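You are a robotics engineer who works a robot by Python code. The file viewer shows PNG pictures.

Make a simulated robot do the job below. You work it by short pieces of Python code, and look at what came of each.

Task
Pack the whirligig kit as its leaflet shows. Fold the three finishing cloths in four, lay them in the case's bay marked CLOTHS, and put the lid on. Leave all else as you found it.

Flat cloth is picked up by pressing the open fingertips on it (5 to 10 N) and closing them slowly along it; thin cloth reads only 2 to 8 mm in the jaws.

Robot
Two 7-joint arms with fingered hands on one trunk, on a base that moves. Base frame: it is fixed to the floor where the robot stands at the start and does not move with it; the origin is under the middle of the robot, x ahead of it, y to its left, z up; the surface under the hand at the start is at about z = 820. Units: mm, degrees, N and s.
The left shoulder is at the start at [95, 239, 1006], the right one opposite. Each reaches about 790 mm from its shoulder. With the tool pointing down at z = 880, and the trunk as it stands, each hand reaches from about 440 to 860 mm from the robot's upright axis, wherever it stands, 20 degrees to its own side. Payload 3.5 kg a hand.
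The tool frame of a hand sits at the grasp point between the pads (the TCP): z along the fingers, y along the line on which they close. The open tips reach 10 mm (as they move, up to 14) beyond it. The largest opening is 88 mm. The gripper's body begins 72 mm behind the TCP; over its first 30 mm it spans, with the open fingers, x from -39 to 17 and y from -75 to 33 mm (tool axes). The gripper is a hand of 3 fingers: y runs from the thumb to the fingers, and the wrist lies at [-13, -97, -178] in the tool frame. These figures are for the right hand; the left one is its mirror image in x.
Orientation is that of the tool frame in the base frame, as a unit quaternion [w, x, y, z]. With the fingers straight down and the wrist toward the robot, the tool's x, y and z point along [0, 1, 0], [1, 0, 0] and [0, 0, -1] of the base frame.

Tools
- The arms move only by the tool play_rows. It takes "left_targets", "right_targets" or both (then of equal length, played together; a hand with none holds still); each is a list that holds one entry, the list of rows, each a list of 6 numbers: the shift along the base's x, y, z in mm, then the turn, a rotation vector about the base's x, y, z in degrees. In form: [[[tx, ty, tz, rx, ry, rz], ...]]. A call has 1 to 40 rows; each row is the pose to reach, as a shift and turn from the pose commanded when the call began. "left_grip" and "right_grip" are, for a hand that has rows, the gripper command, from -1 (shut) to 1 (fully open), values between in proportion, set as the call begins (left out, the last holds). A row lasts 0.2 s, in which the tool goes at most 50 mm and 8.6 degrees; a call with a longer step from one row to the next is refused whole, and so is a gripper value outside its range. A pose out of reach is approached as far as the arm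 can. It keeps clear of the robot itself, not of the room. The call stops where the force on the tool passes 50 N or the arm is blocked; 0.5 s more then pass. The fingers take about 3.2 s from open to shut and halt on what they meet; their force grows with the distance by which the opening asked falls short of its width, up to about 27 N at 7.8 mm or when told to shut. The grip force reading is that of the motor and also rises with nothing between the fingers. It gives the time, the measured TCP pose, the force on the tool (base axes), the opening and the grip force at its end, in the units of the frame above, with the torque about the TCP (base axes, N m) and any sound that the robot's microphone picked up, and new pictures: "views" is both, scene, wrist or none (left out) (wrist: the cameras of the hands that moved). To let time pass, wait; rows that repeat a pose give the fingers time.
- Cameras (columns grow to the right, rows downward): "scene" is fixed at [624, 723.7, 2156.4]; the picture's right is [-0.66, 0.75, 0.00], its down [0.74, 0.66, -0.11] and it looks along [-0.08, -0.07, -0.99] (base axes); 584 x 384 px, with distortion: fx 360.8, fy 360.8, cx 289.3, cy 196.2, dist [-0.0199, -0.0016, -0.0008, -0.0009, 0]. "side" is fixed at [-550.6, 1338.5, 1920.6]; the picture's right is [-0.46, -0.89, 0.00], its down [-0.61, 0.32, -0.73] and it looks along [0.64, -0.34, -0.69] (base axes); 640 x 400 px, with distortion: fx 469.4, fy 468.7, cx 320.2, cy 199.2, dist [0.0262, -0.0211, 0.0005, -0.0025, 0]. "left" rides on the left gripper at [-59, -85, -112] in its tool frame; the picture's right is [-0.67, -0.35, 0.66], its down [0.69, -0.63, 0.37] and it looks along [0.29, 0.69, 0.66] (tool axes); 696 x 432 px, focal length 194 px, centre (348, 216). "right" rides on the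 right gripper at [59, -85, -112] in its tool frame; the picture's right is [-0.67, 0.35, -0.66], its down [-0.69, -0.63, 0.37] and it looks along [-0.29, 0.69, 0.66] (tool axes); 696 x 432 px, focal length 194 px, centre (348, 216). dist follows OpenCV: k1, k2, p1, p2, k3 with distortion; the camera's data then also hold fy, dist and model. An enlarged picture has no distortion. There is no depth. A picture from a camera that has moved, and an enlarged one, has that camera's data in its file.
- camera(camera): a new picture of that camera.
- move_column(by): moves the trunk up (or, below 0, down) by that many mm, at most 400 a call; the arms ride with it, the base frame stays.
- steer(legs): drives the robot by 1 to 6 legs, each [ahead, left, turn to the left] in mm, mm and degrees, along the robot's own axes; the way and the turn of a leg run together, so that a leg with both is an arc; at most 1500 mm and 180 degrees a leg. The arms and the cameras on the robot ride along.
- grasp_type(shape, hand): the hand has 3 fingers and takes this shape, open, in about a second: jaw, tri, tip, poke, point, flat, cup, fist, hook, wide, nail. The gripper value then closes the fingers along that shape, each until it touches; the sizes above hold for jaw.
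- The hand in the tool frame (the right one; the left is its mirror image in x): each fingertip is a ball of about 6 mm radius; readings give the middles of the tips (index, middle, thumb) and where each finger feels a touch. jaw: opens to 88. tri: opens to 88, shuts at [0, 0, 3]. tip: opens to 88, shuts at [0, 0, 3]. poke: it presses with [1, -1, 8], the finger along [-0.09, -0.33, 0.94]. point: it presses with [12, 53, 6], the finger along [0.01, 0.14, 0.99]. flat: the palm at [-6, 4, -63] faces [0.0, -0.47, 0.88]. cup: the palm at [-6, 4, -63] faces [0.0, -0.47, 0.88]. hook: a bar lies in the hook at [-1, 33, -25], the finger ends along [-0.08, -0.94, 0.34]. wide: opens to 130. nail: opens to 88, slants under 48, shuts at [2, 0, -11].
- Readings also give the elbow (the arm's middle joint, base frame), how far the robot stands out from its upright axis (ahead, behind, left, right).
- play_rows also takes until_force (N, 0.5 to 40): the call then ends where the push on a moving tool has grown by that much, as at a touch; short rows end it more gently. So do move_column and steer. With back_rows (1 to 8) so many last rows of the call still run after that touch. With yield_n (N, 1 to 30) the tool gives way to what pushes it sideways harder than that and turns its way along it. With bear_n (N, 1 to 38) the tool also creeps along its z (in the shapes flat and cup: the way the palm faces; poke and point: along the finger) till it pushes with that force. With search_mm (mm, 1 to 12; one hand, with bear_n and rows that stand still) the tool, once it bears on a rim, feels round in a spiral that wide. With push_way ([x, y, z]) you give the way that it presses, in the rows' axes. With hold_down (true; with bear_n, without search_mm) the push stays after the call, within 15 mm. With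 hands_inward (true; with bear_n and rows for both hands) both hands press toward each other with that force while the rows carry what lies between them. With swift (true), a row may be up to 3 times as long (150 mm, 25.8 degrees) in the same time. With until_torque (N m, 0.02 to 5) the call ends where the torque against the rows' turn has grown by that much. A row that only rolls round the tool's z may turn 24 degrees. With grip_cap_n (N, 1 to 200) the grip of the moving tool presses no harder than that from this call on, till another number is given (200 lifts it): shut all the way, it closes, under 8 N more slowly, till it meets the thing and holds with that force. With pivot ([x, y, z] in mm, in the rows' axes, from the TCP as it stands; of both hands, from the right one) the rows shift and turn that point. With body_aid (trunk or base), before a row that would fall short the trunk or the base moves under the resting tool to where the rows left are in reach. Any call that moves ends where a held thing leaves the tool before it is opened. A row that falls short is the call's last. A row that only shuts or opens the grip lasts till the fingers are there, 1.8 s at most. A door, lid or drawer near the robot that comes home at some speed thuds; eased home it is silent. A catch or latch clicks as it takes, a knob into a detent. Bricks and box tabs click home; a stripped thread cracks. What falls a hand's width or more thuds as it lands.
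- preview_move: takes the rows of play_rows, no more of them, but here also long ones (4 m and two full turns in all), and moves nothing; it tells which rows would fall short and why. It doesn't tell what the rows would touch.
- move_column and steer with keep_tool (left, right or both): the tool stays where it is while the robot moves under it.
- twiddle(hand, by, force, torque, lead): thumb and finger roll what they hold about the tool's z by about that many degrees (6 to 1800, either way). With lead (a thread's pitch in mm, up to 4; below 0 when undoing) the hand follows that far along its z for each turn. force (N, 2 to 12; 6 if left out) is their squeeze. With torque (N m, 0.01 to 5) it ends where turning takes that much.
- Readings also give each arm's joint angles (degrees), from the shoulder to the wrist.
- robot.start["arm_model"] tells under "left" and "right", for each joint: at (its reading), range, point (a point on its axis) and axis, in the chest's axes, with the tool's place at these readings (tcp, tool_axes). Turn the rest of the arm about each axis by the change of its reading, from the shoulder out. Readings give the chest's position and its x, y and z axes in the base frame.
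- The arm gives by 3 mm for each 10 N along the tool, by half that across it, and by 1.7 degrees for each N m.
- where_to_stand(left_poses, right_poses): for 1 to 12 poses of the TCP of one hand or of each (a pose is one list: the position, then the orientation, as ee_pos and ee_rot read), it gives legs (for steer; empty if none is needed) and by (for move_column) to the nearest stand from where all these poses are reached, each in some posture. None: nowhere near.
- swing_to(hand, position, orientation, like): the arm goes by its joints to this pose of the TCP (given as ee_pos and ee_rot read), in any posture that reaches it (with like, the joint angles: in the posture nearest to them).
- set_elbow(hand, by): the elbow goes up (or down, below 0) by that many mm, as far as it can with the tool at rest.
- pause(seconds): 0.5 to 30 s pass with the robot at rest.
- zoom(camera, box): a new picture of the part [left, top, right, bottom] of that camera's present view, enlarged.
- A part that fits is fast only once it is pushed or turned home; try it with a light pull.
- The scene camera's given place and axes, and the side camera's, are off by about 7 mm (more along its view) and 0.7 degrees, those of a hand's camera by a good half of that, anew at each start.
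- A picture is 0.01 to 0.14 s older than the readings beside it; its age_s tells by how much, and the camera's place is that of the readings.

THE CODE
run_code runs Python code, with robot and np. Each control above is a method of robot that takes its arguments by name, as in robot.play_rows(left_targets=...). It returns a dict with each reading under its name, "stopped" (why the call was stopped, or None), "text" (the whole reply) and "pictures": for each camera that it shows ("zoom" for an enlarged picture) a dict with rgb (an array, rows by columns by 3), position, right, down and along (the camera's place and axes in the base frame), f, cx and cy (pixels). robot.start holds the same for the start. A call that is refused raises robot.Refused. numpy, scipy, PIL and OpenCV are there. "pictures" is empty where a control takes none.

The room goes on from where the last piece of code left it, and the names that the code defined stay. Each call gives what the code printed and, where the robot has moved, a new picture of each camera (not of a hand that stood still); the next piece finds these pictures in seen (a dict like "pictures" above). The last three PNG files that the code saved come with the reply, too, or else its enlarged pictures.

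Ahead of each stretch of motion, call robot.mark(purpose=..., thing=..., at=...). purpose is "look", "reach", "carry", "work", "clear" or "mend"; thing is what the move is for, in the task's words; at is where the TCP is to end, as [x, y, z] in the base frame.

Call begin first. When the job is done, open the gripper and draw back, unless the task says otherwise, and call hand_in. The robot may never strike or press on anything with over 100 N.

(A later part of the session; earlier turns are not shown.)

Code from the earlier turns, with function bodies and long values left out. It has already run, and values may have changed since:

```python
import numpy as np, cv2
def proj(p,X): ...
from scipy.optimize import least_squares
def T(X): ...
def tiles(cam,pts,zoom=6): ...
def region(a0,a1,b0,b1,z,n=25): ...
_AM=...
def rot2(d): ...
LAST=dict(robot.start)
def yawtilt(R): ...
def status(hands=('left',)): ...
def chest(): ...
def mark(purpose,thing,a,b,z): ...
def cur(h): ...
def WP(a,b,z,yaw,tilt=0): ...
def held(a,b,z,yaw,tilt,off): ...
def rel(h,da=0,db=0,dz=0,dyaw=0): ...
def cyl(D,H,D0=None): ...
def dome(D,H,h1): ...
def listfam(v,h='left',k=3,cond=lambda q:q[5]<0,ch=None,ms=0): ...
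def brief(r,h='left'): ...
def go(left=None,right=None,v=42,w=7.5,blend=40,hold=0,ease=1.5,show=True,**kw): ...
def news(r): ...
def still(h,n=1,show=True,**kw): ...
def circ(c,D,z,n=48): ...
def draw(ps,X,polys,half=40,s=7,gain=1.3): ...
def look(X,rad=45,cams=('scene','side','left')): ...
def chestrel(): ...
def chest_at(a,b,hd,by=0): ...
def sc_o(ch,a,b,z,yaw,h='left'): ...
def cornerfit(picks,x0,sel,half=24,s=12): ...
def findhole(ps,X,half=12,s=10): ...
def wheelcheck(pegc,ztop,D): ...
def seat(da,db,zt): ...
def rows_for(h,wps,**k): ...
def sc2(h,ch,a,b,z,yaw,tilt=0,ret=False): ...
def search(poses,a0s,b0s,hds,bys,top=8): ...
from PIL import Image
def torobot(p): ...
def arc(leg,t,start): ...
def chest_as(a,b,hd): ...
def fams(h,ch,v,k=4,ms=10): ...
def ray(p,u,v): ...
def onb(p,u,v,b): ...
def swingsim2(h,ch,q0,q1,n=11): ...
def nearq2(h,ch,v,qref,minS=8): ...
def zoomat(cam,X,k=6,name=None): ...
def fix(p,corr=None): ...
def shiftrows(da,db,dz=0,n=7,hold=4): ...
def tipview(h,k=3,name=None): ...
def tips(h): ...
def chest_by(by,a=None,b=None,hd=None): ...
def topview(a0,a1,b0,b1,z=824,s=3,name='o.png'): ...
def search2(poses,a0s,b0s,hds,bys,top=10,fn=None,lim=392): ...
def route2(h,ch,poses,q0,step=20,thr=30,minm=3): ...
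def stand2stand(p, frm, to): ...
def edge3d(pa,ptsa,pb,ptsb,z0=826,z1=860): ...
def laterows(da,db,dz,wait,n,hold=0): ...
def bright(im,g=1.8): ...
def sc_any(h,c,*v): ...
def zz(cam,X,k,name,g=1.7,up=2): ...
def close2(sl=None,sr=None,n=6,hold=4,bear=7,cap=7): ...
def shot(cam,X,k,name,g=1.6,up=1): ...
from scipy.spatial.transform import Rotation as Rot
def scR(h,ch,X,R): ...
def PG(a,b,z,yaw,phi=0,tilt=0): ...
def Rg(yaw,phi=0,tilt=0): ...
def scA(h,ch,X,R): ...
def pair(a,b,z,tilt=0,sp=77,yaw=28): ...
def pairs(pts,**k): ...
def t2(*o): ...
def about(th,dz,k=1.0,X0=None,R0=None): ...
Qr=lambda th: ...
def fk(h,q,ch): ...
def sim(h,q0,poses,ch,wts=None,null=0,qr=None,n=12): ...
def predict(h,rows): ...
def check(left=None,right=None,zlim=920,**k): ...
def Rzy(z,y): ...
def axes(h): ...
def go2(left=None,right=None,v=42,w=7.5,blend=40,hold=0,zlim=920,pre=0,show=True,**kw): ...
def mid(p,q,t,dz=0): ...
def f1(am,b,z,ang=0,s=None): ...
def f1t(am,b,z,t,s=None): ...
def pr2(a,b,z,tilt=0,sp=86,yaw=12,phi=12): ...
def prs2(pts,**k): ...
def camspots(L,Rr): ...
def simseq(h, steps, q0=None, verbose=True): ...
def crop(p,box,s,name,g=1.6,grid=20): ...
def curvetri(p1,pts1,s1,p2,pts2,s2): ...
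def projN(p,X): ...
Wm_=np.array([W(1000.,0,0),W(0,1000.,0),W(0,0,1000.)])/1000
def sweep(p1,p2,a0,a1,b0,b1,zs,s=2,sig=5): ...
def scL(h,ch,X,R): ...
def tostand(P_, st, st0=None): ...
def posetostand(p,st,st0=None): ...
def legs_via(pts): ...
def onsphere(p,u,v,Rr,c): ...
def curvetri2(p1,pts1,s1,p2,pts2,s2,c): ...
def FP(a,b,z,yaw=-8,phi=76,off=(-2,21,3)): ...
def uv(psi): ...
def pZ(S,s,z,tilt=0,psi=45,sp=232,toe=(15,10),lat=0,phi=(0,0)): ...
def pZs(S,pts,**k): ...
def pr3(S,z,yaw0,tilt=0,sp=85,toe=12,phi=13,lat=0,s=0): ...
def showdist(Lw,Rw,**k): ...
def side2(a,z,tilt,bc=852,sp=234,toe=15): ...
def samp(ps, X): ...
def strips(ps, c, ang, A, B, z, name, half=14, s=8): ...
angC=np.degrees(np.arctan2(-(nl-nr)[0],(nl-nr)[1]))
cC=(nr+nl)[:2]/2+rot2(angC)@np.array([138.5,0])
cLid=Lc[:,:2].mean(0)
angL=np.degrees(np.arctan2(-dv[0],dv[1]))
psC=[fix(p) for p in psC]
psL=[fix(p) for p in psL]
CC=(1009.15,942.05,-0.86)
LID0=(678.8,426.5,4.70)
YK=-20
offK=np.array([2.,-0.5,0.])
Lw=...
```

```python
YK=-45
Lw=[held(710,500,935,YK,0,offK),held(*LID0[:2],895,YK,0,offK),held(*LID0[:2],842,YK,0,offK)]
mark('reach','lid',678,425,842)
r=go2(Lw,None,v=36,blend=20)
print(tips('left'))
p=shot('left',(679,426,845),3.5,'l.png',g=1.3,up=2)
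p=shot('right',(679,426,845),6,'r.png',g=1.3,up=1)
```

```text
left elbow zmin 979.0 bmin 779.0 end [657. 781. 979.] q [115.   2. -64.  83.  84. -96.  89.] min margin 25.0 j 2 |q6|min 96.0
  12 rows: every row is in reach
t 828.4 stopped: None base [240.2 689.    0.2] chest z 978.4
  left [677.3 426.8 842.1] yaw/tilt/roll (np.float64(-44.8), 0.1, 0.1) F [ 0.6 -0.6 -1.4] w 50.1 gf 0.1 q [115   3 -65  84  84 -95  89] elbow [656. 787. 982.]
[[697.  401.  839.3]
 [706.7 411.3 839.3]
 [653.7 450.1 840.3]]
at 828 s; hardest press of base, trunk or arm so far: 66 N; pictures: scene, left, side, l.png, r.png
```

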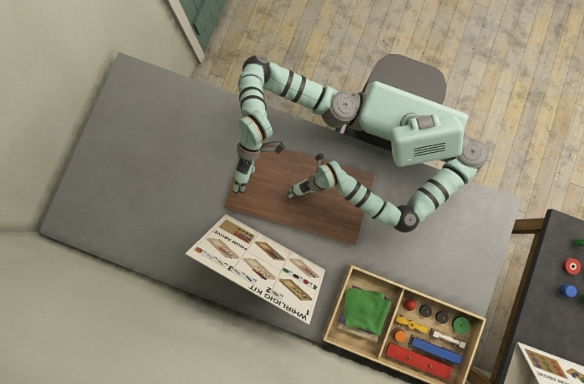

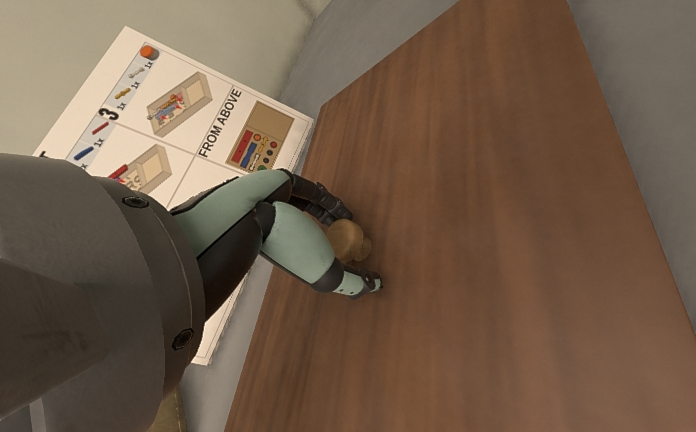

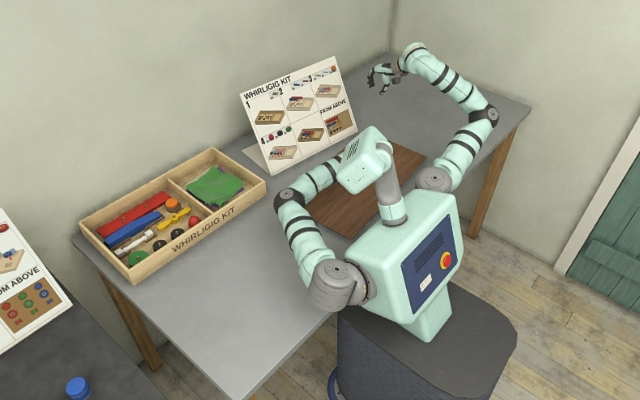

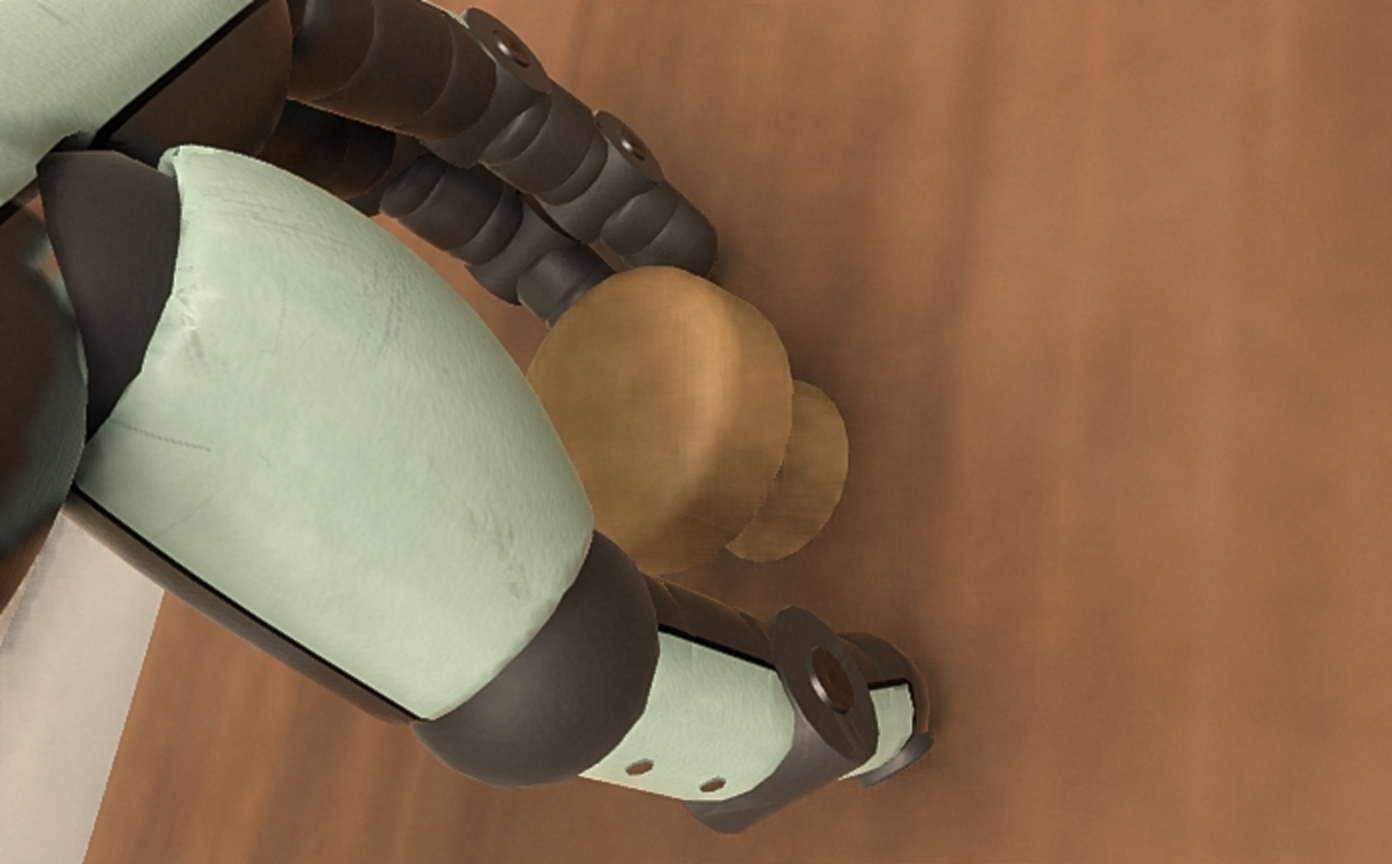

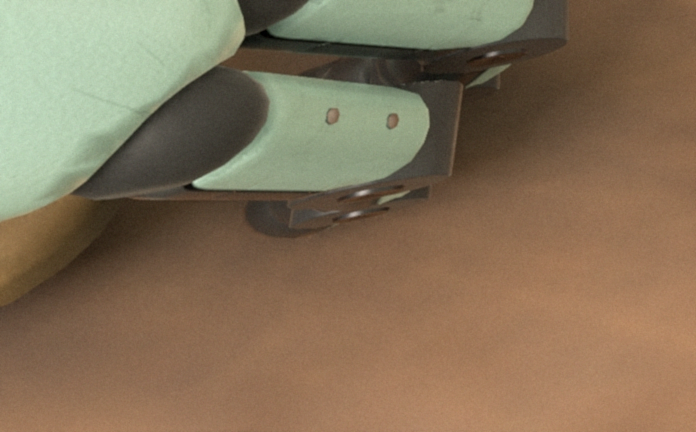

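```python
p=shot('left',(679,426,845),3.5,'l.png',g=1.3,up=1); im=np.array(Image.open('l.png')).copy()
for rr,z in ((16,857.4),(16,847.7),(10.5,830)):
    t=np.linspace(0,2*np.pi,60); Xc=np.c_[LID0[0]+rr*np.cos(t),LID0[1]+rr*np.sin(t),np.full(60,z)]@Wm_
    cv2.polylines(im,[proj(p,Xc).round().astype(np.int32)],True,(0,255,255),1)
Image.fromarray(im).save('l0.png')
r=still('left',1,left_grip=-1,grip_cap_n=24)
if LAST['left_grip_force']<15: r=still('left',2)
print(LAST['left_fingertips'],LAST.get('left_touch'))
p=shot('left',(679,426,845),3.5,'l.png',g=1.3,up=2)
```

```text
t 830.9 stopped: None base [240.2 689.    0.2] chest z 978.3
  left [677.7 426.4 840.6] yaw/tilt/roll (np.float64(-44.8), 0.3, 0.1) F [-0.7 -0.7 -2.8] w 16.8 gf 19.1 q [115   3 -65  84  84 -95  89] elbow [656. 787. 981.]
  >> {'left_touch': [[-3.4, 12.2, -0.7], [6.4, 9.8, 7.1], [-1.5, -14.4, -5.3]], 'hardest press of base, trunk or arm so far': '66 N'}
[[-4.3, 12.9, 2.7], [8.9, 11.5, 2.4], [0.0, -13.1, 1.6]] [[-3.4, 12.2, -0.7], [6.4, 9.8, 7.1], [-1.5, -14.4, -5.3]]
at 831 s; hardest press of base, trunk or arm so far: 66 N; pictures: scene, left, side, l0.png, l.png
```

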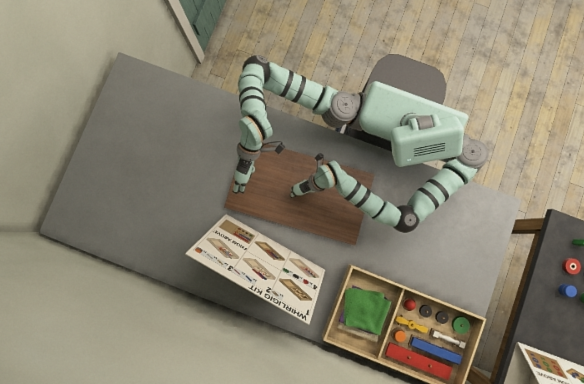

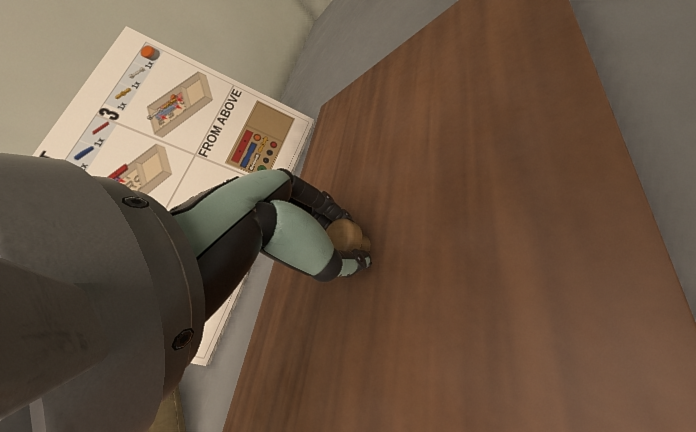

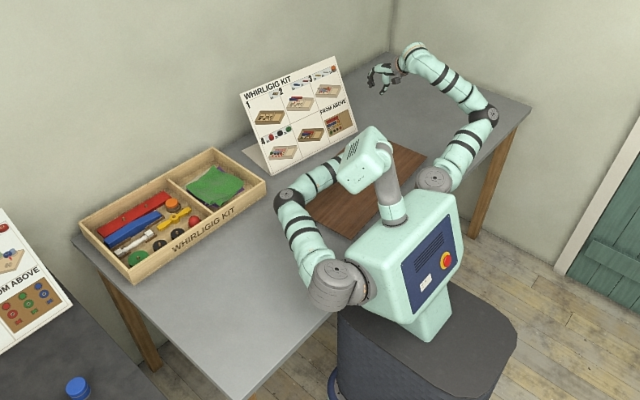

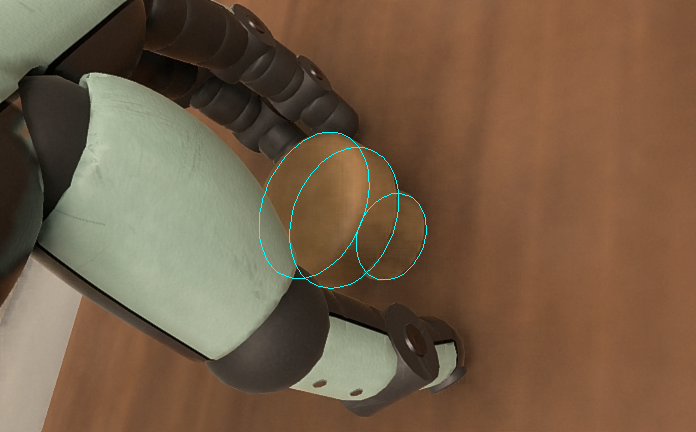

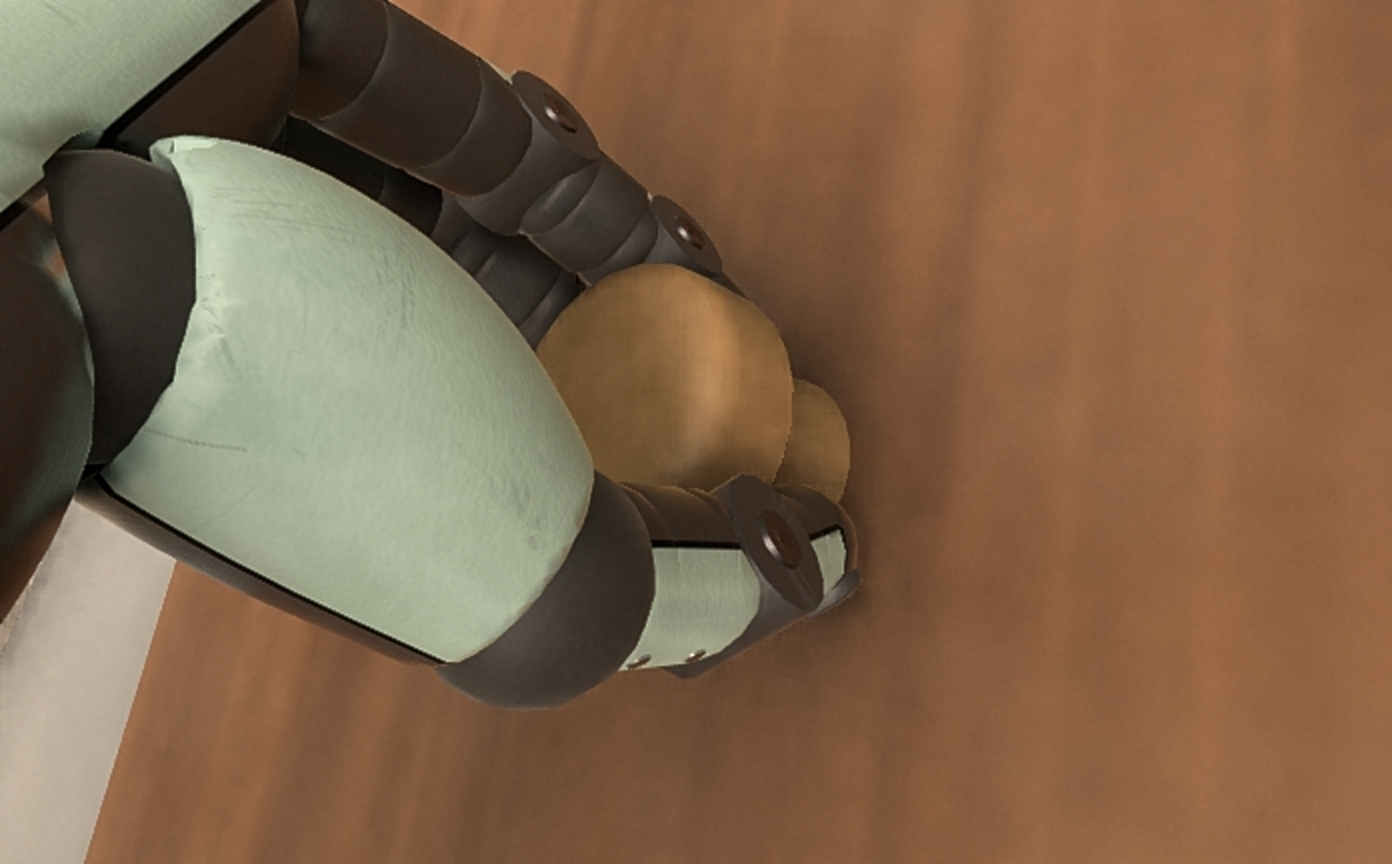

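```python
status(('left','right'))
print(offK,YK,LID0,CC)
for cam in ('scene','side','left'):
    p=robot.camera(camera=cam)['pictures'][cam]
    Image.fromarray(bright(cv2.resize(p['rgb'],None,fx=2,fy=2,interpolation=cv2.INTER_CUBIC),1.3)).save(cam+'.png')
```

```text
t 830.9 stopped: None base [240.2 689.    0.2] chest z 978.3
  left [677.7 426.4 840.6] yaw/tilt/roll (np.float64(-44.8), 0.3, 0.1) F [-0.7 -0.7 -2.8] w 16.8 gf 19.1 q [115   3 -65  84  84 -95  89] elbow [656. 787. 981.]
  right [ 747.3  267.7 1088.9] yaw/tilt/roll (np.float64(-4.6), 11.7, -0.1) F [-0.9  0.   0.6] w 32.2 gf 0.0 q [117 116 -55 108 125 -96  58] elbow [ 396.  172. 1081.]
[ 2.  -0.5  0. ] -45 (678.8, 426.5, 4.7) (1009.15, 942.05, -0.86)
at 831 s; hardest press of base, trunk or arm so far: 66 N; pictures: scene.png, side.png, left.png
```

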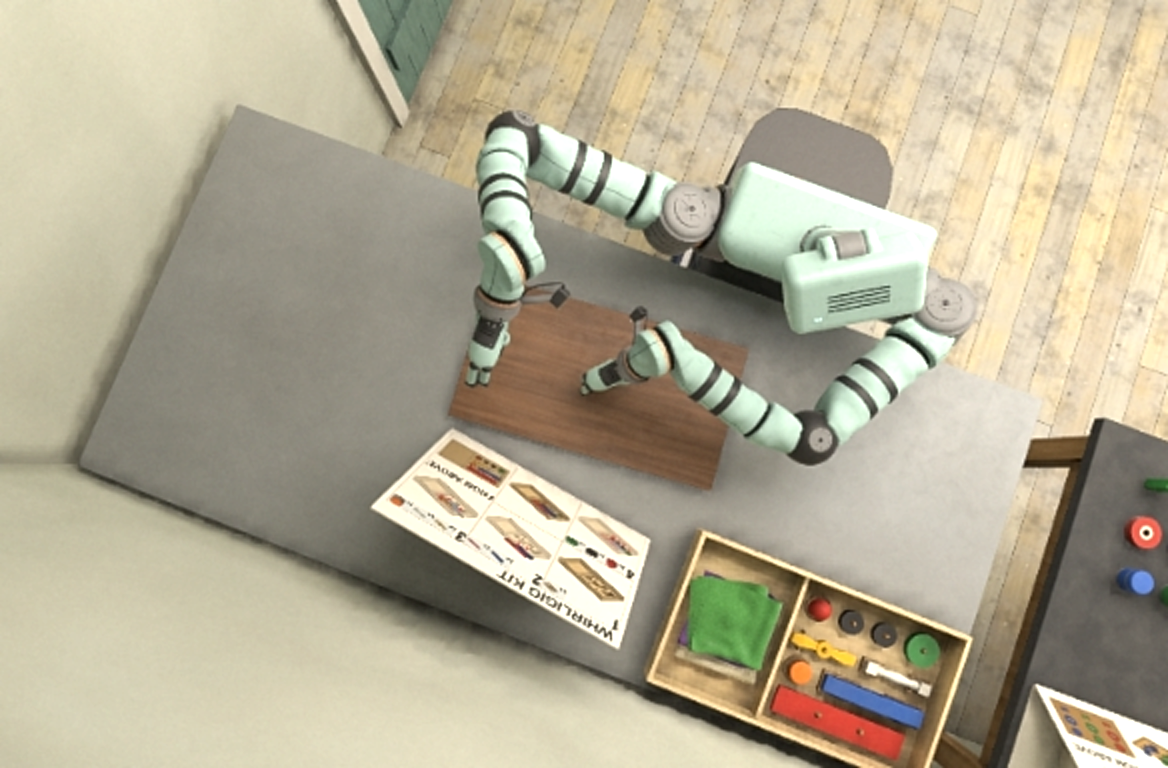

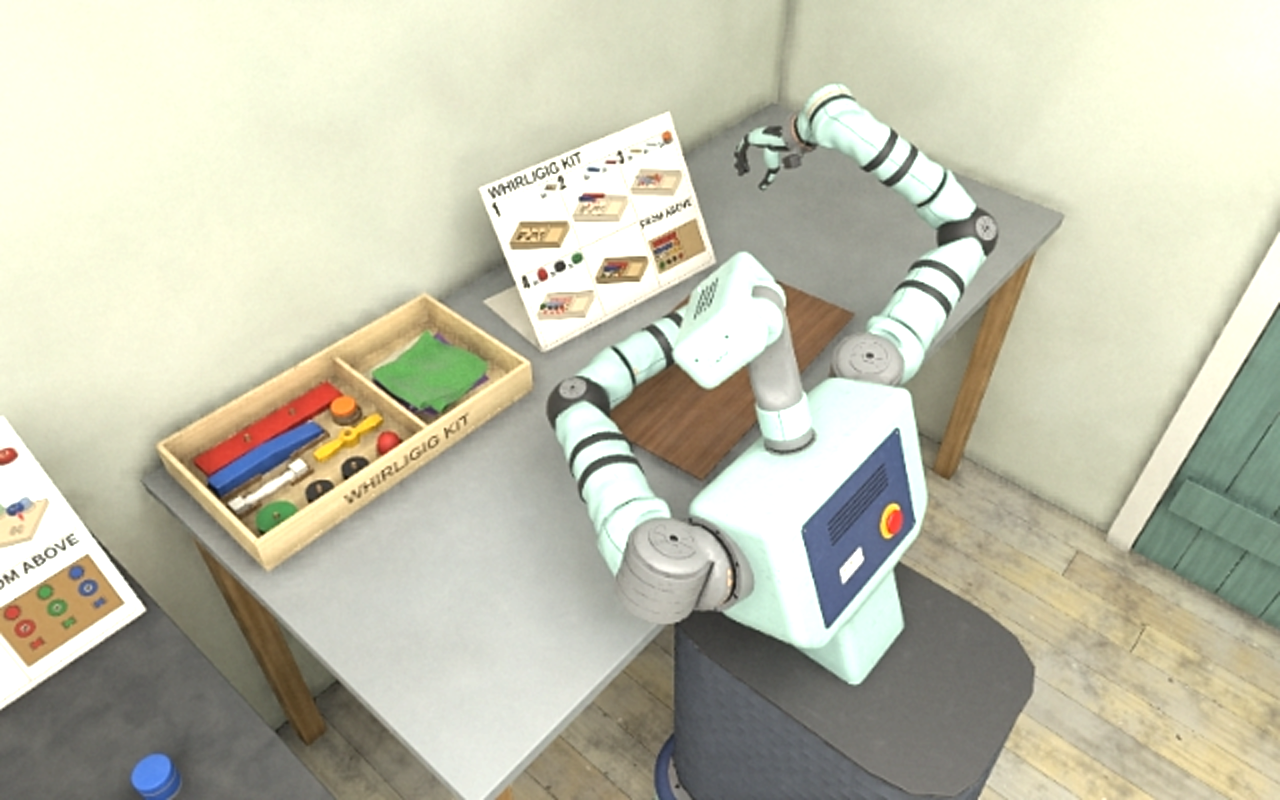

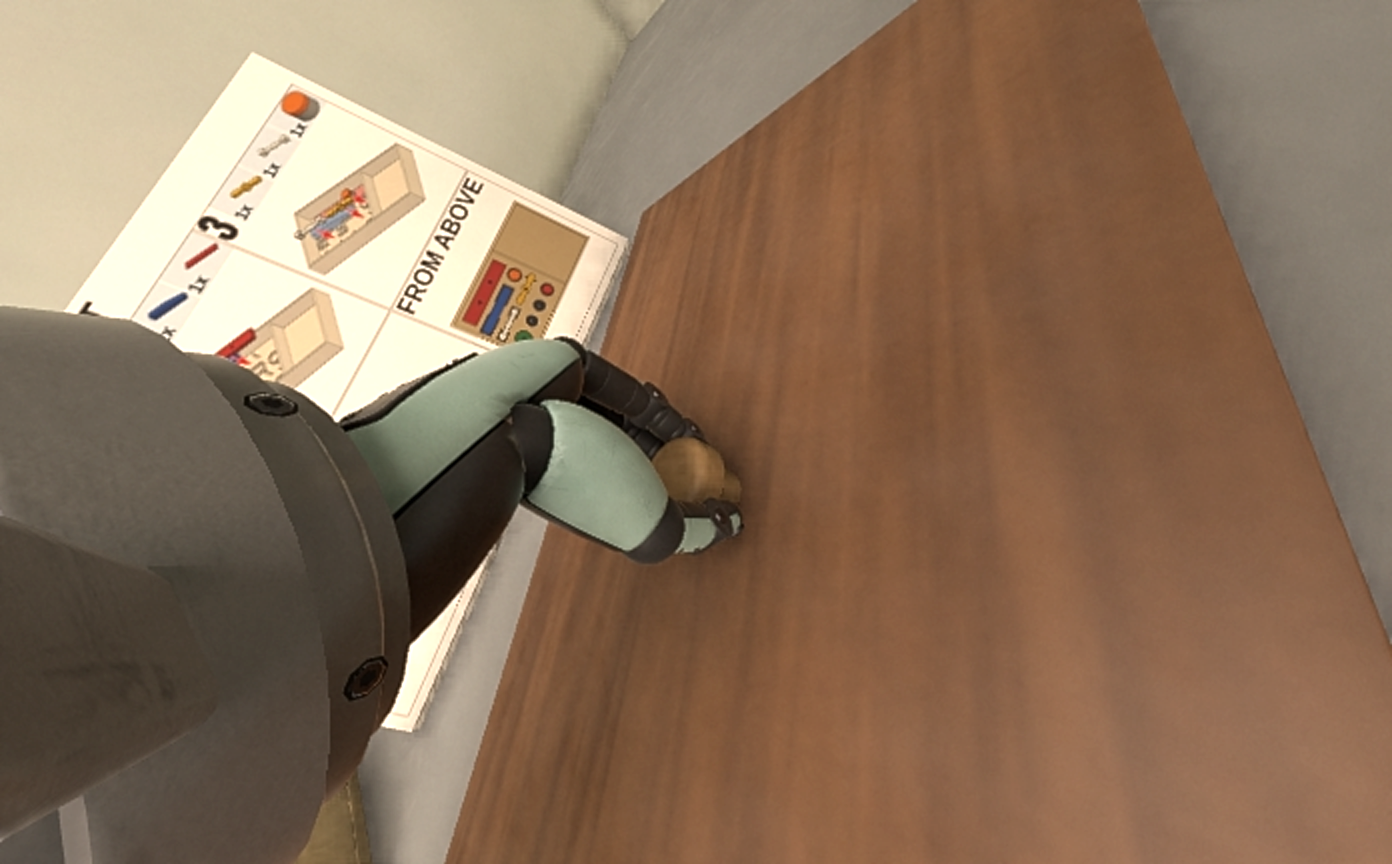

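```python
ch0=chest()
p1=held(678.8,426.5,885,-45,0,offK); p2=held(690,470,926,-46,0,offK); p3=held(760,660,928,-49,0,offK)
q=simseq('left',[('arm',ch0,[cur('left'),p1]),('arm',ch0,[p1,p2]),('arm',ch0,[p2,p3])])
ch1=chest_by(0,244,805,0)
dd=805-689
p3b=held(764,660+dd,928,-49.2,0,offK); p4=held(800,935,928,-50.4,0,offK); p5=held(1009.15,942.05,925,-50.4,0,offK); p6=held(1009.15,942.05,894,-50.4,0,offK)
q=simseq('left',[('arm',ch1,[p3b,p4]),('arm',ch1,[p4,p5]),('arm',ch1,[p5,p6])],q0=q)
```

```text
left arm zmin 978.0 E [ 657.  781. 1006.] q [120.   3. -62.  82.  90. -98.  88.] mg 26.0 j 2 q4min 82.0
  left arm zmin 1006.0 E [ 671.  820. 1026.] q [ 121.   12.  -58.   89.   97. -102.   87.] mg 26.0 j 2 q4min 82.0
  left arm zmin 989.0 E [ 679. 1001.  989.] q [ 104.   43.  -47.  110.  106. -102.   69.] mg 34.0 j 4 q4min 89.0
  left arm zmin 966.0 E [ 621. 1233.  966.] q [ 87.  64. -32. 111. 118. -99.  45.] mg 31.0 j 4 q4min 110.0
  left arm zmin 960.0 E [ 691. 1077. 1005.] q [108.  35. -32.  36. 105. -98.  -1.] mg 33.0 j 4 q4min 36.0
  left arm zmin 982.0 E [ 690. 1087.  982.] q [103.  36. -33.  40. 104. -95.  -1.] mg 34.0 j 4 q4min 36.0
at 831 s; hardest press of base, trunk or arm so far: 66 N; pictures: none, as the robot has not moved
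```

```python
def lidclear(h,q0,ch,poses,n=10):
    o=sim(h,q0,poses,ch,n=n); res=[]
    # poses interpolated linearly
    P=[]
    for A,B in zip(poses[:-1],poses[1:]):
        for i in range(1,n+1): 
            f=i/n; P.append((A[0]*(1-f)+B[0]*f, A[1]*Rot.from_rotvec((A[1].inv()*B[1]).as_rotvec()*f)))
    return o,P
o,P=lidclear('left',LAST['left_joint angles'],ch0,[p1,p2,p3]); print(len(o),len(P),o[0])
```

```text
30 20 (array([115.7,   2.7, -64.9,  83.8,  84.3, -95.4,  89.2]), array([658.4, 783. , 983.1]))
at 831 s; hardest press of base, trunk or arm so far: 66 N; pictures: none, as the robot has not moved
```

```python
def lidclear(h,q0,ch,poses,n=10):
    o=sim(h,q0,poses,ch,n=n); res=[]
    for q,E in o:
        X,R,J,pts=fk(h,q,ch); c=T(X+R.apply(offK)); pts=[T(p) for p in pts]
        ang=4.7+(yawtilt(R)[0]+44.8)
        def d(p):
            l=rot2(-ang)@(p[:2]-c[:2]); e=np.r_[np.maximum(np.abs(l)-[138,253],0),max(p[2]-(c[2]-11),0)]; return np.linalg.norm(e)
        S,E,Wr=pts[1],pts[3],pts[5]
        fa=min(d(E+(Wr-E)*t)-(60 if t==0 else 50) for t in np.linspace(0,1,11)); ua=min(d(E+(S-E)*t)-55 for t in np.linspace(0,1,11))
        res.append((round(fa),round(ua),c.round(),E.round(),q.round()))
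    return res,o[-1][0]
res,qq=lidclear('left',LAST['left_joint angles'],ch0,[p1,p2,p3]); print(min(res,key=lambda x:x[0]),min(res,key=lambda x:x[1]))
for bb in (800,830,860):
    ch1=chest_by(0,244,bb,0); 
    res,q2=lidclear('left',qq,ch1,[p4,p5,p6]); print(bb,min(res,key=lambda x:x[0]),min(res,key=lambda x:x[1])[:2],res[-1][3:])
print(LAST['how far the robot stands out (ahead, behind, left, right)'] if 'how far the robot stands out (ahead, behind, left, right)' in LAST else [k for k in LAST])
```

```text
(52, 44, array([760., 660., 928.]), array([ 679., 1001.,  989.]), array([ 104.,   43.,  -47.,  110.,  106., -102.,   69.])) (52, 44, array([760., 660., 928.]), array([ 679., 1001.,  989.]), array([ 104.,   43.,  -47.,  110.,  106., -102.,   69.]))
800 (19, 24, array([796., 918., 928.]), array([ 626., 1222.,  967.]), array([  88.,   63.,  -33.,  112.,  117., -100.,   47.])) (19, 24) (array([ 690., 1084.,  982.]), array([103.,  37., -32.,  40., 104., -95.,  -2.]))
830 (19, 24, array([800., 935., 928.]), array([ 634., 1241.,  967.]), array([  90.,   61.,  -34.,  111.,  116., -100.,   48.])) (19, 24) (array([ 693., 1097.,  984.]), array([105.,  34., -34.,  39., 103., -94.,  -0.]))
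860 (18, 23, array([821., 936., 928.]), array([ 654., 1241.,  967.]), array([  93.,   55.,  -37.,  105.,  112., -100.,   48.])) (18, 23) (array([ 694., 1108.,  988.]), array([107.,  30., -35.,  37., 101., -92.,   1.]))
['stopped', 'text', 'time', 'left_ee_pos', 'left_ee_rot', 'left_force', 'left_ft_torque', 'left_grip_width', 'left_grip_force', 'left_shape', 'left_fingertips', 'left_joint angles', 'left_elbow', 'right_ee_pos', 'right_ee_rot', 'right_force', 'right_ft_torque', 'right_grip_width', 'right_grip_force', 'right_shape', 'right_fingertips', 'right_joint angles', 'right_elbow', 'trunk travel left (down, up)', 'robot x, y, heading', 'stands out', 'chest position', 'chest axes', 'pictures', 'arm_model', 'cut short', "left joints allow a turn about the tool's z of", "right joints allow a turn about the tool's z of", 'left_touch', 'left_mean force', 'right_mean force', 'stopped in row 8 (left hand)', 'the left forearm leant on something, up to 33 N', 'stops so far', 'left hand out of reach, approached as far as the arm can', 'stopped in row 5 (left hand)', 'right_touch', 'the left forearm leant on something, up to 96 N', 'hardest press of base, trunk or arm so far', 'stopped in row 13 (left hand)', 'left_still pressing with']
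at 831 s; hardest press of base, trunk or arm so far: 66 N; pictures: none, as the robot has not moved
```

```python
mark('carry','lid',1009,942,897)
X0,R0=cur('left')
r=go2(left=[(X0+np.array([0,0,50.]),R0)],v=8,hold=2)
print(r['left_ft_torque'],r.get('left_mean force'),r['left_touch'])
ps=[fix(p) for p in tiles('scene',region(520,840,160,700,880,20))]
strips(ps,(678.8,426.5),4.7,276.3,506.1,879.5,'x.png')
shot('side',(640,520,870),3,'s.png',g=1.3)
```

```text
left elbow zmin 981.0 bmin 780.0 end [ 656.  780. 1011.] q [121.   4. -61.  82.  90. -99.  89.] min margin 26.0 j 2 |q6|min 95.0
  8 rows: every row is in reach
t 833.0 stopped: None base [240.2 689.    0.2] chest z 978.2
  left [678.5 426.2 891.6] yaw/tilt/roll (np.float64(-44.8), -0.0, 0.2) F [-0.3 -1.2 -7.7] w 15.4 gf 24.4 q [121   4 -61  82  91 -99  88] elbow [ 654.  784. 1013.]
  >> {'left_touch': [[-4.6, 15.0, -2.9], [6.9, 10.4, 7.0], [-1.4, -14.4, -3.0]]}
[0.11, -0.14, -0.13] [0.29, -1.38, -7.68] [[-4.6, 15.0, -2.9], [6.9, 10.4, 7.0], [-1.4, -14.4, -3.0]]
at 833 s; hardest press of base, trunk or arm so far: 66 N; pictures: scene, left, side, x.png, s.png
```

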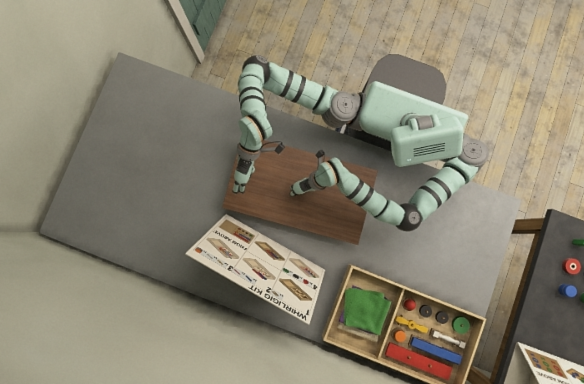

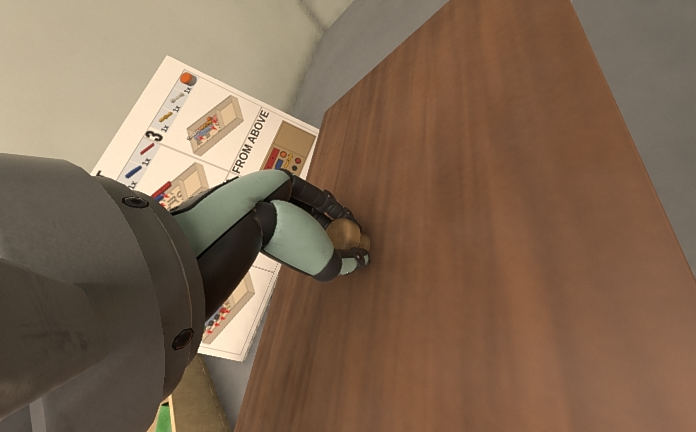

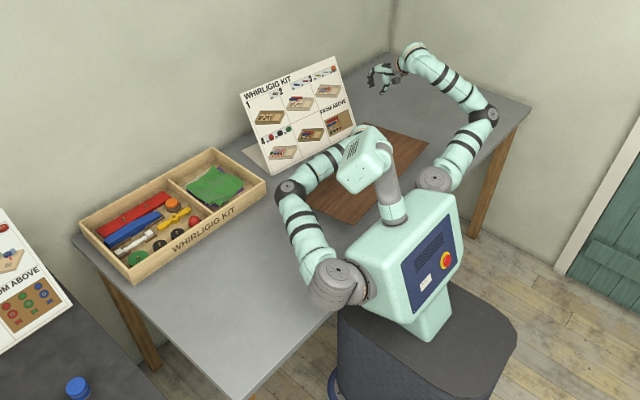

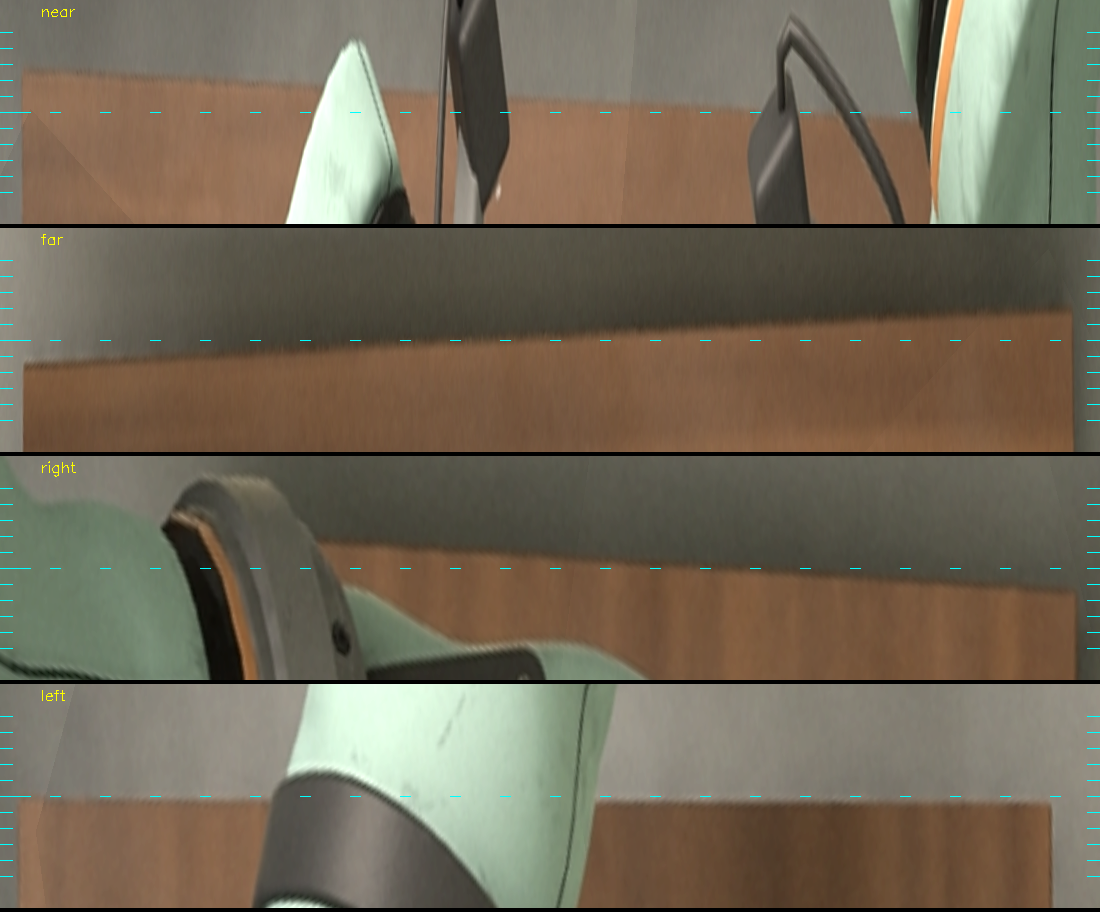

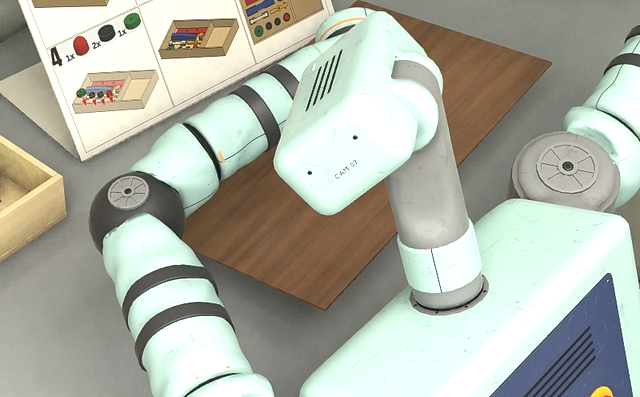

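```python
LA,LB=276.3,506.1
def lidR(x): return Rot.from_euler('zxy',[x[3],x[4],x[5]],degrees=True).as_matrix()   # x: a,b,ztop,ang,rot about a,rot about b
def lidpts(x,L): return np.array(x[:3])+np.array(L)@lidR(x).T
def lidedges(n=24):
    E=[]
    for nm,nv,tv,h,l in (('near',(-1,0,0),(0,1,0),LA/2,LB),('far',(1,0,0),(0,1,0),LA/2,LB),('right',(0,-1,0),(1,0,0),LB/2,LA),('left',(0,1,0),(1,0,0),LB/2,LA)):
        for t in np.linspace(-l/2+10,l/2-10,int(l/15)): E.append((nm,np.array(nv,float),np.array(tv,float),np.array(nv)*h+np.array(tv)*t))
    return E
def brown(c):
    c=c+1e-3; r,g,b=c[...,0],c[...,1],c[...,2]; return (r-g)/(r+g)
def lidobs(x,ps,half=12,thr=.11):
    obs=[]; R=lidR(x); d=np.arange(-half,half+.01,.25)
    for nm,nv,tv,L in lidedges():
        P=lidpts(x,L[None]+d[:,None]*nv); Pb=P@Wm_
        if ((Pb-ps[0]['position'])@ps[0]['along']).min()<15: continue
        c=np.mean([samp(ps,P+(R@tv)*k) for k in (-2,-1,0,1,2)],0)
        if np.isnan(c).any(): continue
        s=brown(c); ins=s>thr
        if not ins[:6].all() or ins[-6:].any(): continue
        i=np.where(~ins)[0][0]
        if ins[i+4:].any() or i<8 or i>len(d)-9: continue
        ci=c[max(i-14,0):i-6].mean(0); co=c[i+6:i+14].mean(0); v=co-ci; f=(c-ci)@v/(v@v)
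        if np.abs(f[i+6:i+14]-1).max()>.4: continue
        lo=max(i-7,0); e=d[lo]+(1-np.clip(f[lo:i+7],0,1)).sum()*.25-.125
        X=lidpts(x,(L+e*nv)[None])[0]; o=T(ps[0]['position']); dv=(X-o)/np.linalg.norm(X-o)
        obs.append((ps[0]['cam'],nm,nv,tv,L,o,dv,co))
    return obs
def lidres(x,obs,th=4.5):
    R=lidR(x); out=[]
    for cam,nm,nv,tv,L,o,dv,co in obs:
        P=lidpts(x,L[None])[0]; t=R@tv; n=R@nv
        if (o-P)@n>0: P=P-R[:,2]*th       # the side face is seen: the outline is its lower edge
        m=np.cross(t,dv); m/=np.linalg.norm(m); m*=np.sign(m@n) if abs(m@n)>1e-6 else 1
        out.append((o-P)@m)
    return np.array(out)
def lidfit(x0,cams=('scene','side','left'),half=12,P=None,show=True):
    x=np.array(x0,float)
    if P is None:
        g=np.array([[a,b,0] for a in np.linspace(-LA/2-15,LA/2+15,14) for b in np.linspace(-LB/2-15,LB/2+15,24)])
        P={c:[fix(p) for p in tiles(c,lidpts(x,g)@Wm_,zoom={'scene':6,'side':4}.get(c,2))] for c in cams}
    for it,hf in enumerate((half,8,6)):
        obs=sum([lidobs(x,P[c],hf) for c in cams if P[c]],[])
        o=least_squares(lambda y:lidres(y,obs),x,loss='soft_l1',f_scale=.4); x=o.x
    if show:
        print('lid',np.round(x,2).tolist())
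        for c in cams:
            print('  ',c,{nm:(len(k),np.round([np.mean(k),np.std(k)],2).tolist()) for nm in('near','far','right','left') for k in [[r_ for r_,ob in zip(o.fun,obs) if ob[0]==c and ob[1]==nm]] if k})
    return x,P,obs
xl,PL,obs=lidfit([678.8,426.5,879.5,4.7,0,0])
print(lidpts(xl,[[a,b,0] for a in(-138,138) for b in(-253,253)]).round(1))
```

```text
lid [680.26, 425.48, 882.35, 5.51, 0.04, 4.94]
   scene {'near': (20, [-0.17, 0.28]), 'far': (33, [-0.67, 0.19]), 'right': (12, [-0.19, 0.1]), 'left': (12, [-0.42, 0.06])}
   side {'near': (23, [-0.76, 0.33]), 'far': (1, [0.19, 0.0]), 'right': (17, [-0.34, 0.4]), 'left': (1, [-0.77, 0.0])}
   left {'near': (7, [-0.32, 0.05]), 'far': (18, [0.07, 0.22]), 'right': (13, [-0.02, 0.4])}
[[567.6 160.4 891.9]
 [519.2 664.1 896.4]
 [841.3 186.9 868.3]
 [792.9 690.6 872.8]]
at 833 s; hardest press of base, trunk or arm so far: 66 N; pictures: 2580_zoom.png, 2581_zoom.png, 2582_zoom.png
```

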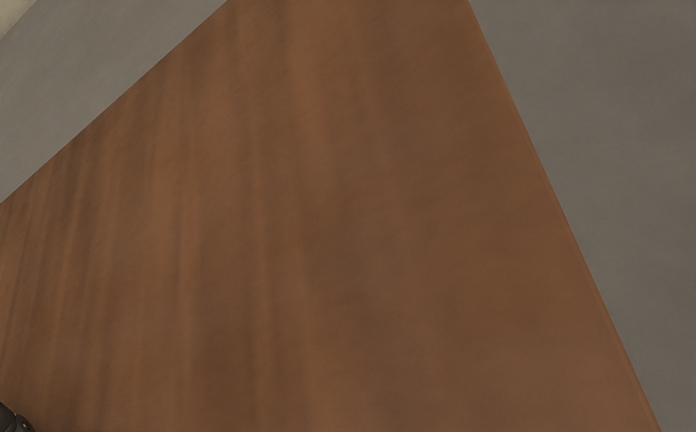

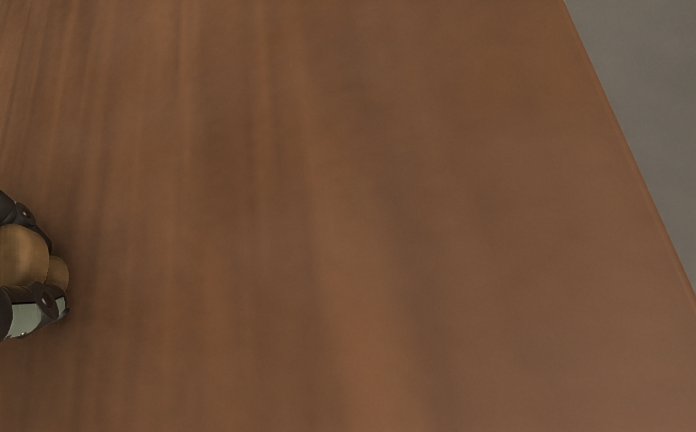

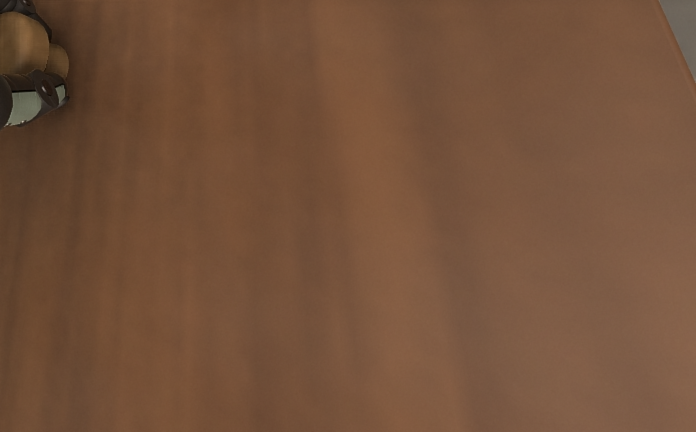

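```python
def setgrip(x):
    global LRt,LPt
    X,R=cur('left'); LRt=R.inv()*Rot.from_matrix(Wm_.T@lidR(x)); LPt=R.inv().apply(np.array(x[:3])@Wm_-X)
    print('lid in tool',LPt.round(1),'normal',LRt.as_matrix()[:,2].round(3))
def LP(a,b,z,ang,ra=0,rb=0):
    x=[a,b,z,ang,ra,rb]; R=Rot.from_matrix(Wm_.T@lidR(x))*LRt.inv(); return (np.array(x[:3],float)@Wm_-R.apply(LPt),R)
def lidnow(X=None,R=None):
    if X is None: X,R=cur('left')
    M=Wm_@(R*LRt).as_matrix(); return np.r_[T(X+R.apply(LPt)),Rot.from_matrix(M).as_euler('zxy',degrees=True)]
setgrip(xl); print(lidnow().round(2))
def lidclear(h,q0,ch,poses,n=10):
    o=sim(h,q0,poses,ch,n=n); res=[]
    for q,E in o:
        X,R,J,pts=fk(h,q,ch); x=lidnow(X,R); pts=[T(p) for p in pts]; M=lidR(x)
        def d(p):
            l=(p-x[:3])@M; e=np.r_[np.maximum(np.abs(l[:2])-[138,253],0),max(l[2],0)]; return np.linalg.norm(e)
        S,E,Wr=pts[1],pts[3],pts[5]
        fa=min(d(E+(Wr-E)*t)-(60 if t==0 else 50) for t in np.linspace(0,1,11)); ua=min(d(E+(S-E)*t)-55 for t in np.linspace(0,1,11))
        res.append((round(fa),round(ua),x[:3].round(),E.round(),q.round()))
    return res,o[-1][0]
p2=LP(695,490,912,3.5); p3=LP(760,660,915,0)
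p4=LP(797,925,913,-.86); p5=LP(1009.15,942.05,908,-.86); p6=LP(1009.15,942.05,884,-.86)
res,qq=lidclear('left',LAST['left_joint angles'],chest(),[p2,p3]); print(min(res,key=lambda x:x[0]),min(res,key=lambda x:x[1])[:2])
for bb in (800,830,860):
    ch1=chest_by(0,244,bb,0); 
    res,q2=lidclear('left',qq,ch1,[p4,p5,p6]); print(bb,min(res,key=lambda x:x[0]),min(res,key=lambda x:x[1])[:2],res[-1][3:])
print(T(p6[0]),yawtilt(p6[1]))
```

```text
lid in tool [0.7 1.7 9.3] normal [ 0.1  0.1 -1. ]
[680.3 425.5 882.4   5.5   0.    4.9]
(53, 48, array([760., 660., 915.]), array([ 677., 1010.,  986.]), array([103.,  44., -48., 114., 101., -99.,  68.])) (53, 48)
800 (33, 36, array([790., 894., 913.]), array([ 628., 1220.,  967.]), array([ 89.,  63., -35., 117., 109., -95.,  49.])) (35, 35) (array([ 684., 1110.,  965.]), array([ 99.,  40., -33.,  51., 103., -90.,  -1.]))
830 (31, 36, array([818., 927., 913.]), array([ 635., 1240.,  962.]), array([ 89.,  60., -35., 111., 108., -95.,  44.])) (37, 36) (array([ 688., 1123.,  967.]), array([100.,  38., -34.,  51., 101., -89.,   1.]))
860 (31, 36, array([818., 927., 913.]), array([ 650., 1248.,  964.]), array([ 92.,  56., -38., 110., 106., -95.,  47.])) (36, 36) (array([ 692., 1135.,  970.]), array([102.,  34., -36.,  49.,  99., -87.,   2.]))
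[1006.7  943.1  893.1] (np.float64(-51.2), 3.5, 3.6)
at 833 s; hardest press of base, trunk or arm so far: 66 N; pictures: none, as the robot has not moved
```

```python
res,q2=lidclear('left',LAST['left_joint angles'],chest(),[p2,p3,p4,p5,p6]); print(min(res,key=lambda x:x[0]),min(res,key=lambda x:x[1])[:2],res[-11][3:],res[-1][3:])
print(check([p2,p3,p4,p5,p6],None,920,v=42,w=7.5,blend=40,ease=1.5))
print(_AM['left']['rng'])
```

```text
(34, 36, array([779., 792., 914.]), array([ 616., 1118.,  969.]), array([ 88.,  65., -34., 119., 110., -94.,  49.])) (37, 35) (array([ 670., 1028.,  992.]), array([101.,  47., -29.,  38., 110., -98., -14.])) (array([ 668., 1035.,  975.]), array([ 98.,  47., -29.,  41., 109., -95., -15.]))
  left elbow zmin 954.0 bmin 785.0 end [ 666. 1037.  973.] q [ 97.  48. -28.  43. 109. -96. -13.] min margin 24.0 j 4 |q6|min 90.0
  20 rows: every row is in reach
True
[[ -66.  170.]
 [ -23.  147.]
 [-147.  147.]
 [   2.  144.]
 [-164.  164.]
 [-164.  164.]
 [-172.  172.]]
at 833 s; hardest press of base, trunk or arm so far: 66 N; pictures: scene, side
```

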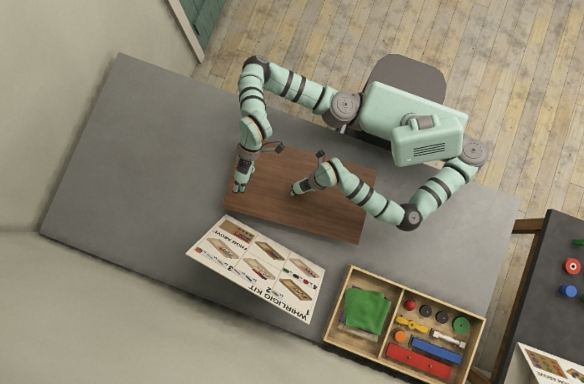

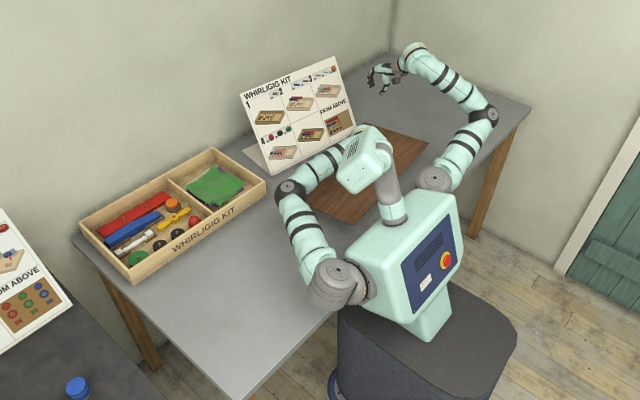

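```python
p2=LP(693,480,916,3.8); p3=LP(755,660,920,0.5)
p4=LP(797,930,919,-.86); p5=LP(1009.15,942.05,910,-.86)
r=go2(left=[p2,p3,p4,p5],v=30,w=4,blend=50,hold=2)
print(r['left_ft_torque'],r.get('left_mean force'),r['left_touch'])
print(lidnow().round(2))
```

```text
left elbow zmin 954.0 bmin 783.0 end [ 669. 1030.  990.] q [101.  47. -28.  40. 110. -99. -12.] min margin 24.0 j 4 |q6|min 92.0
  26 rows: every row is in reach
t 838.1 stopped: stopped in row 24 (left hand): the held thing left the tool; the commanded pose is now the measured one base [240.2 689.    0.2] chest z 978.4
  left [961.4 941.8 920.7] yaw/tilt/roll (np.float64(-51.4), 3.3, 2.7) F [ 0.2 -1.2 -1.3] w 0.3 gf 0.0 q [  92   55  -26   63  115 -101    1] elbow [ 643. 1082.  965.]
  >> {'stopped in row 24 (left hand)': 'the held thing left the tool; the commanded pose is now the measured one'}
Traceback (most recent call last):
  File "code372", line 4, in <module>
    print(r['left_ft_torque'],r.get('left_mean force'),r['left_touch'])
                                                       ~^^^^^^^^^^^^^^
KeyError: 'left_touch'
at 838 s; hardest press of base, trunk or arm so far: 66 N; pictures: scene, left, side
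```

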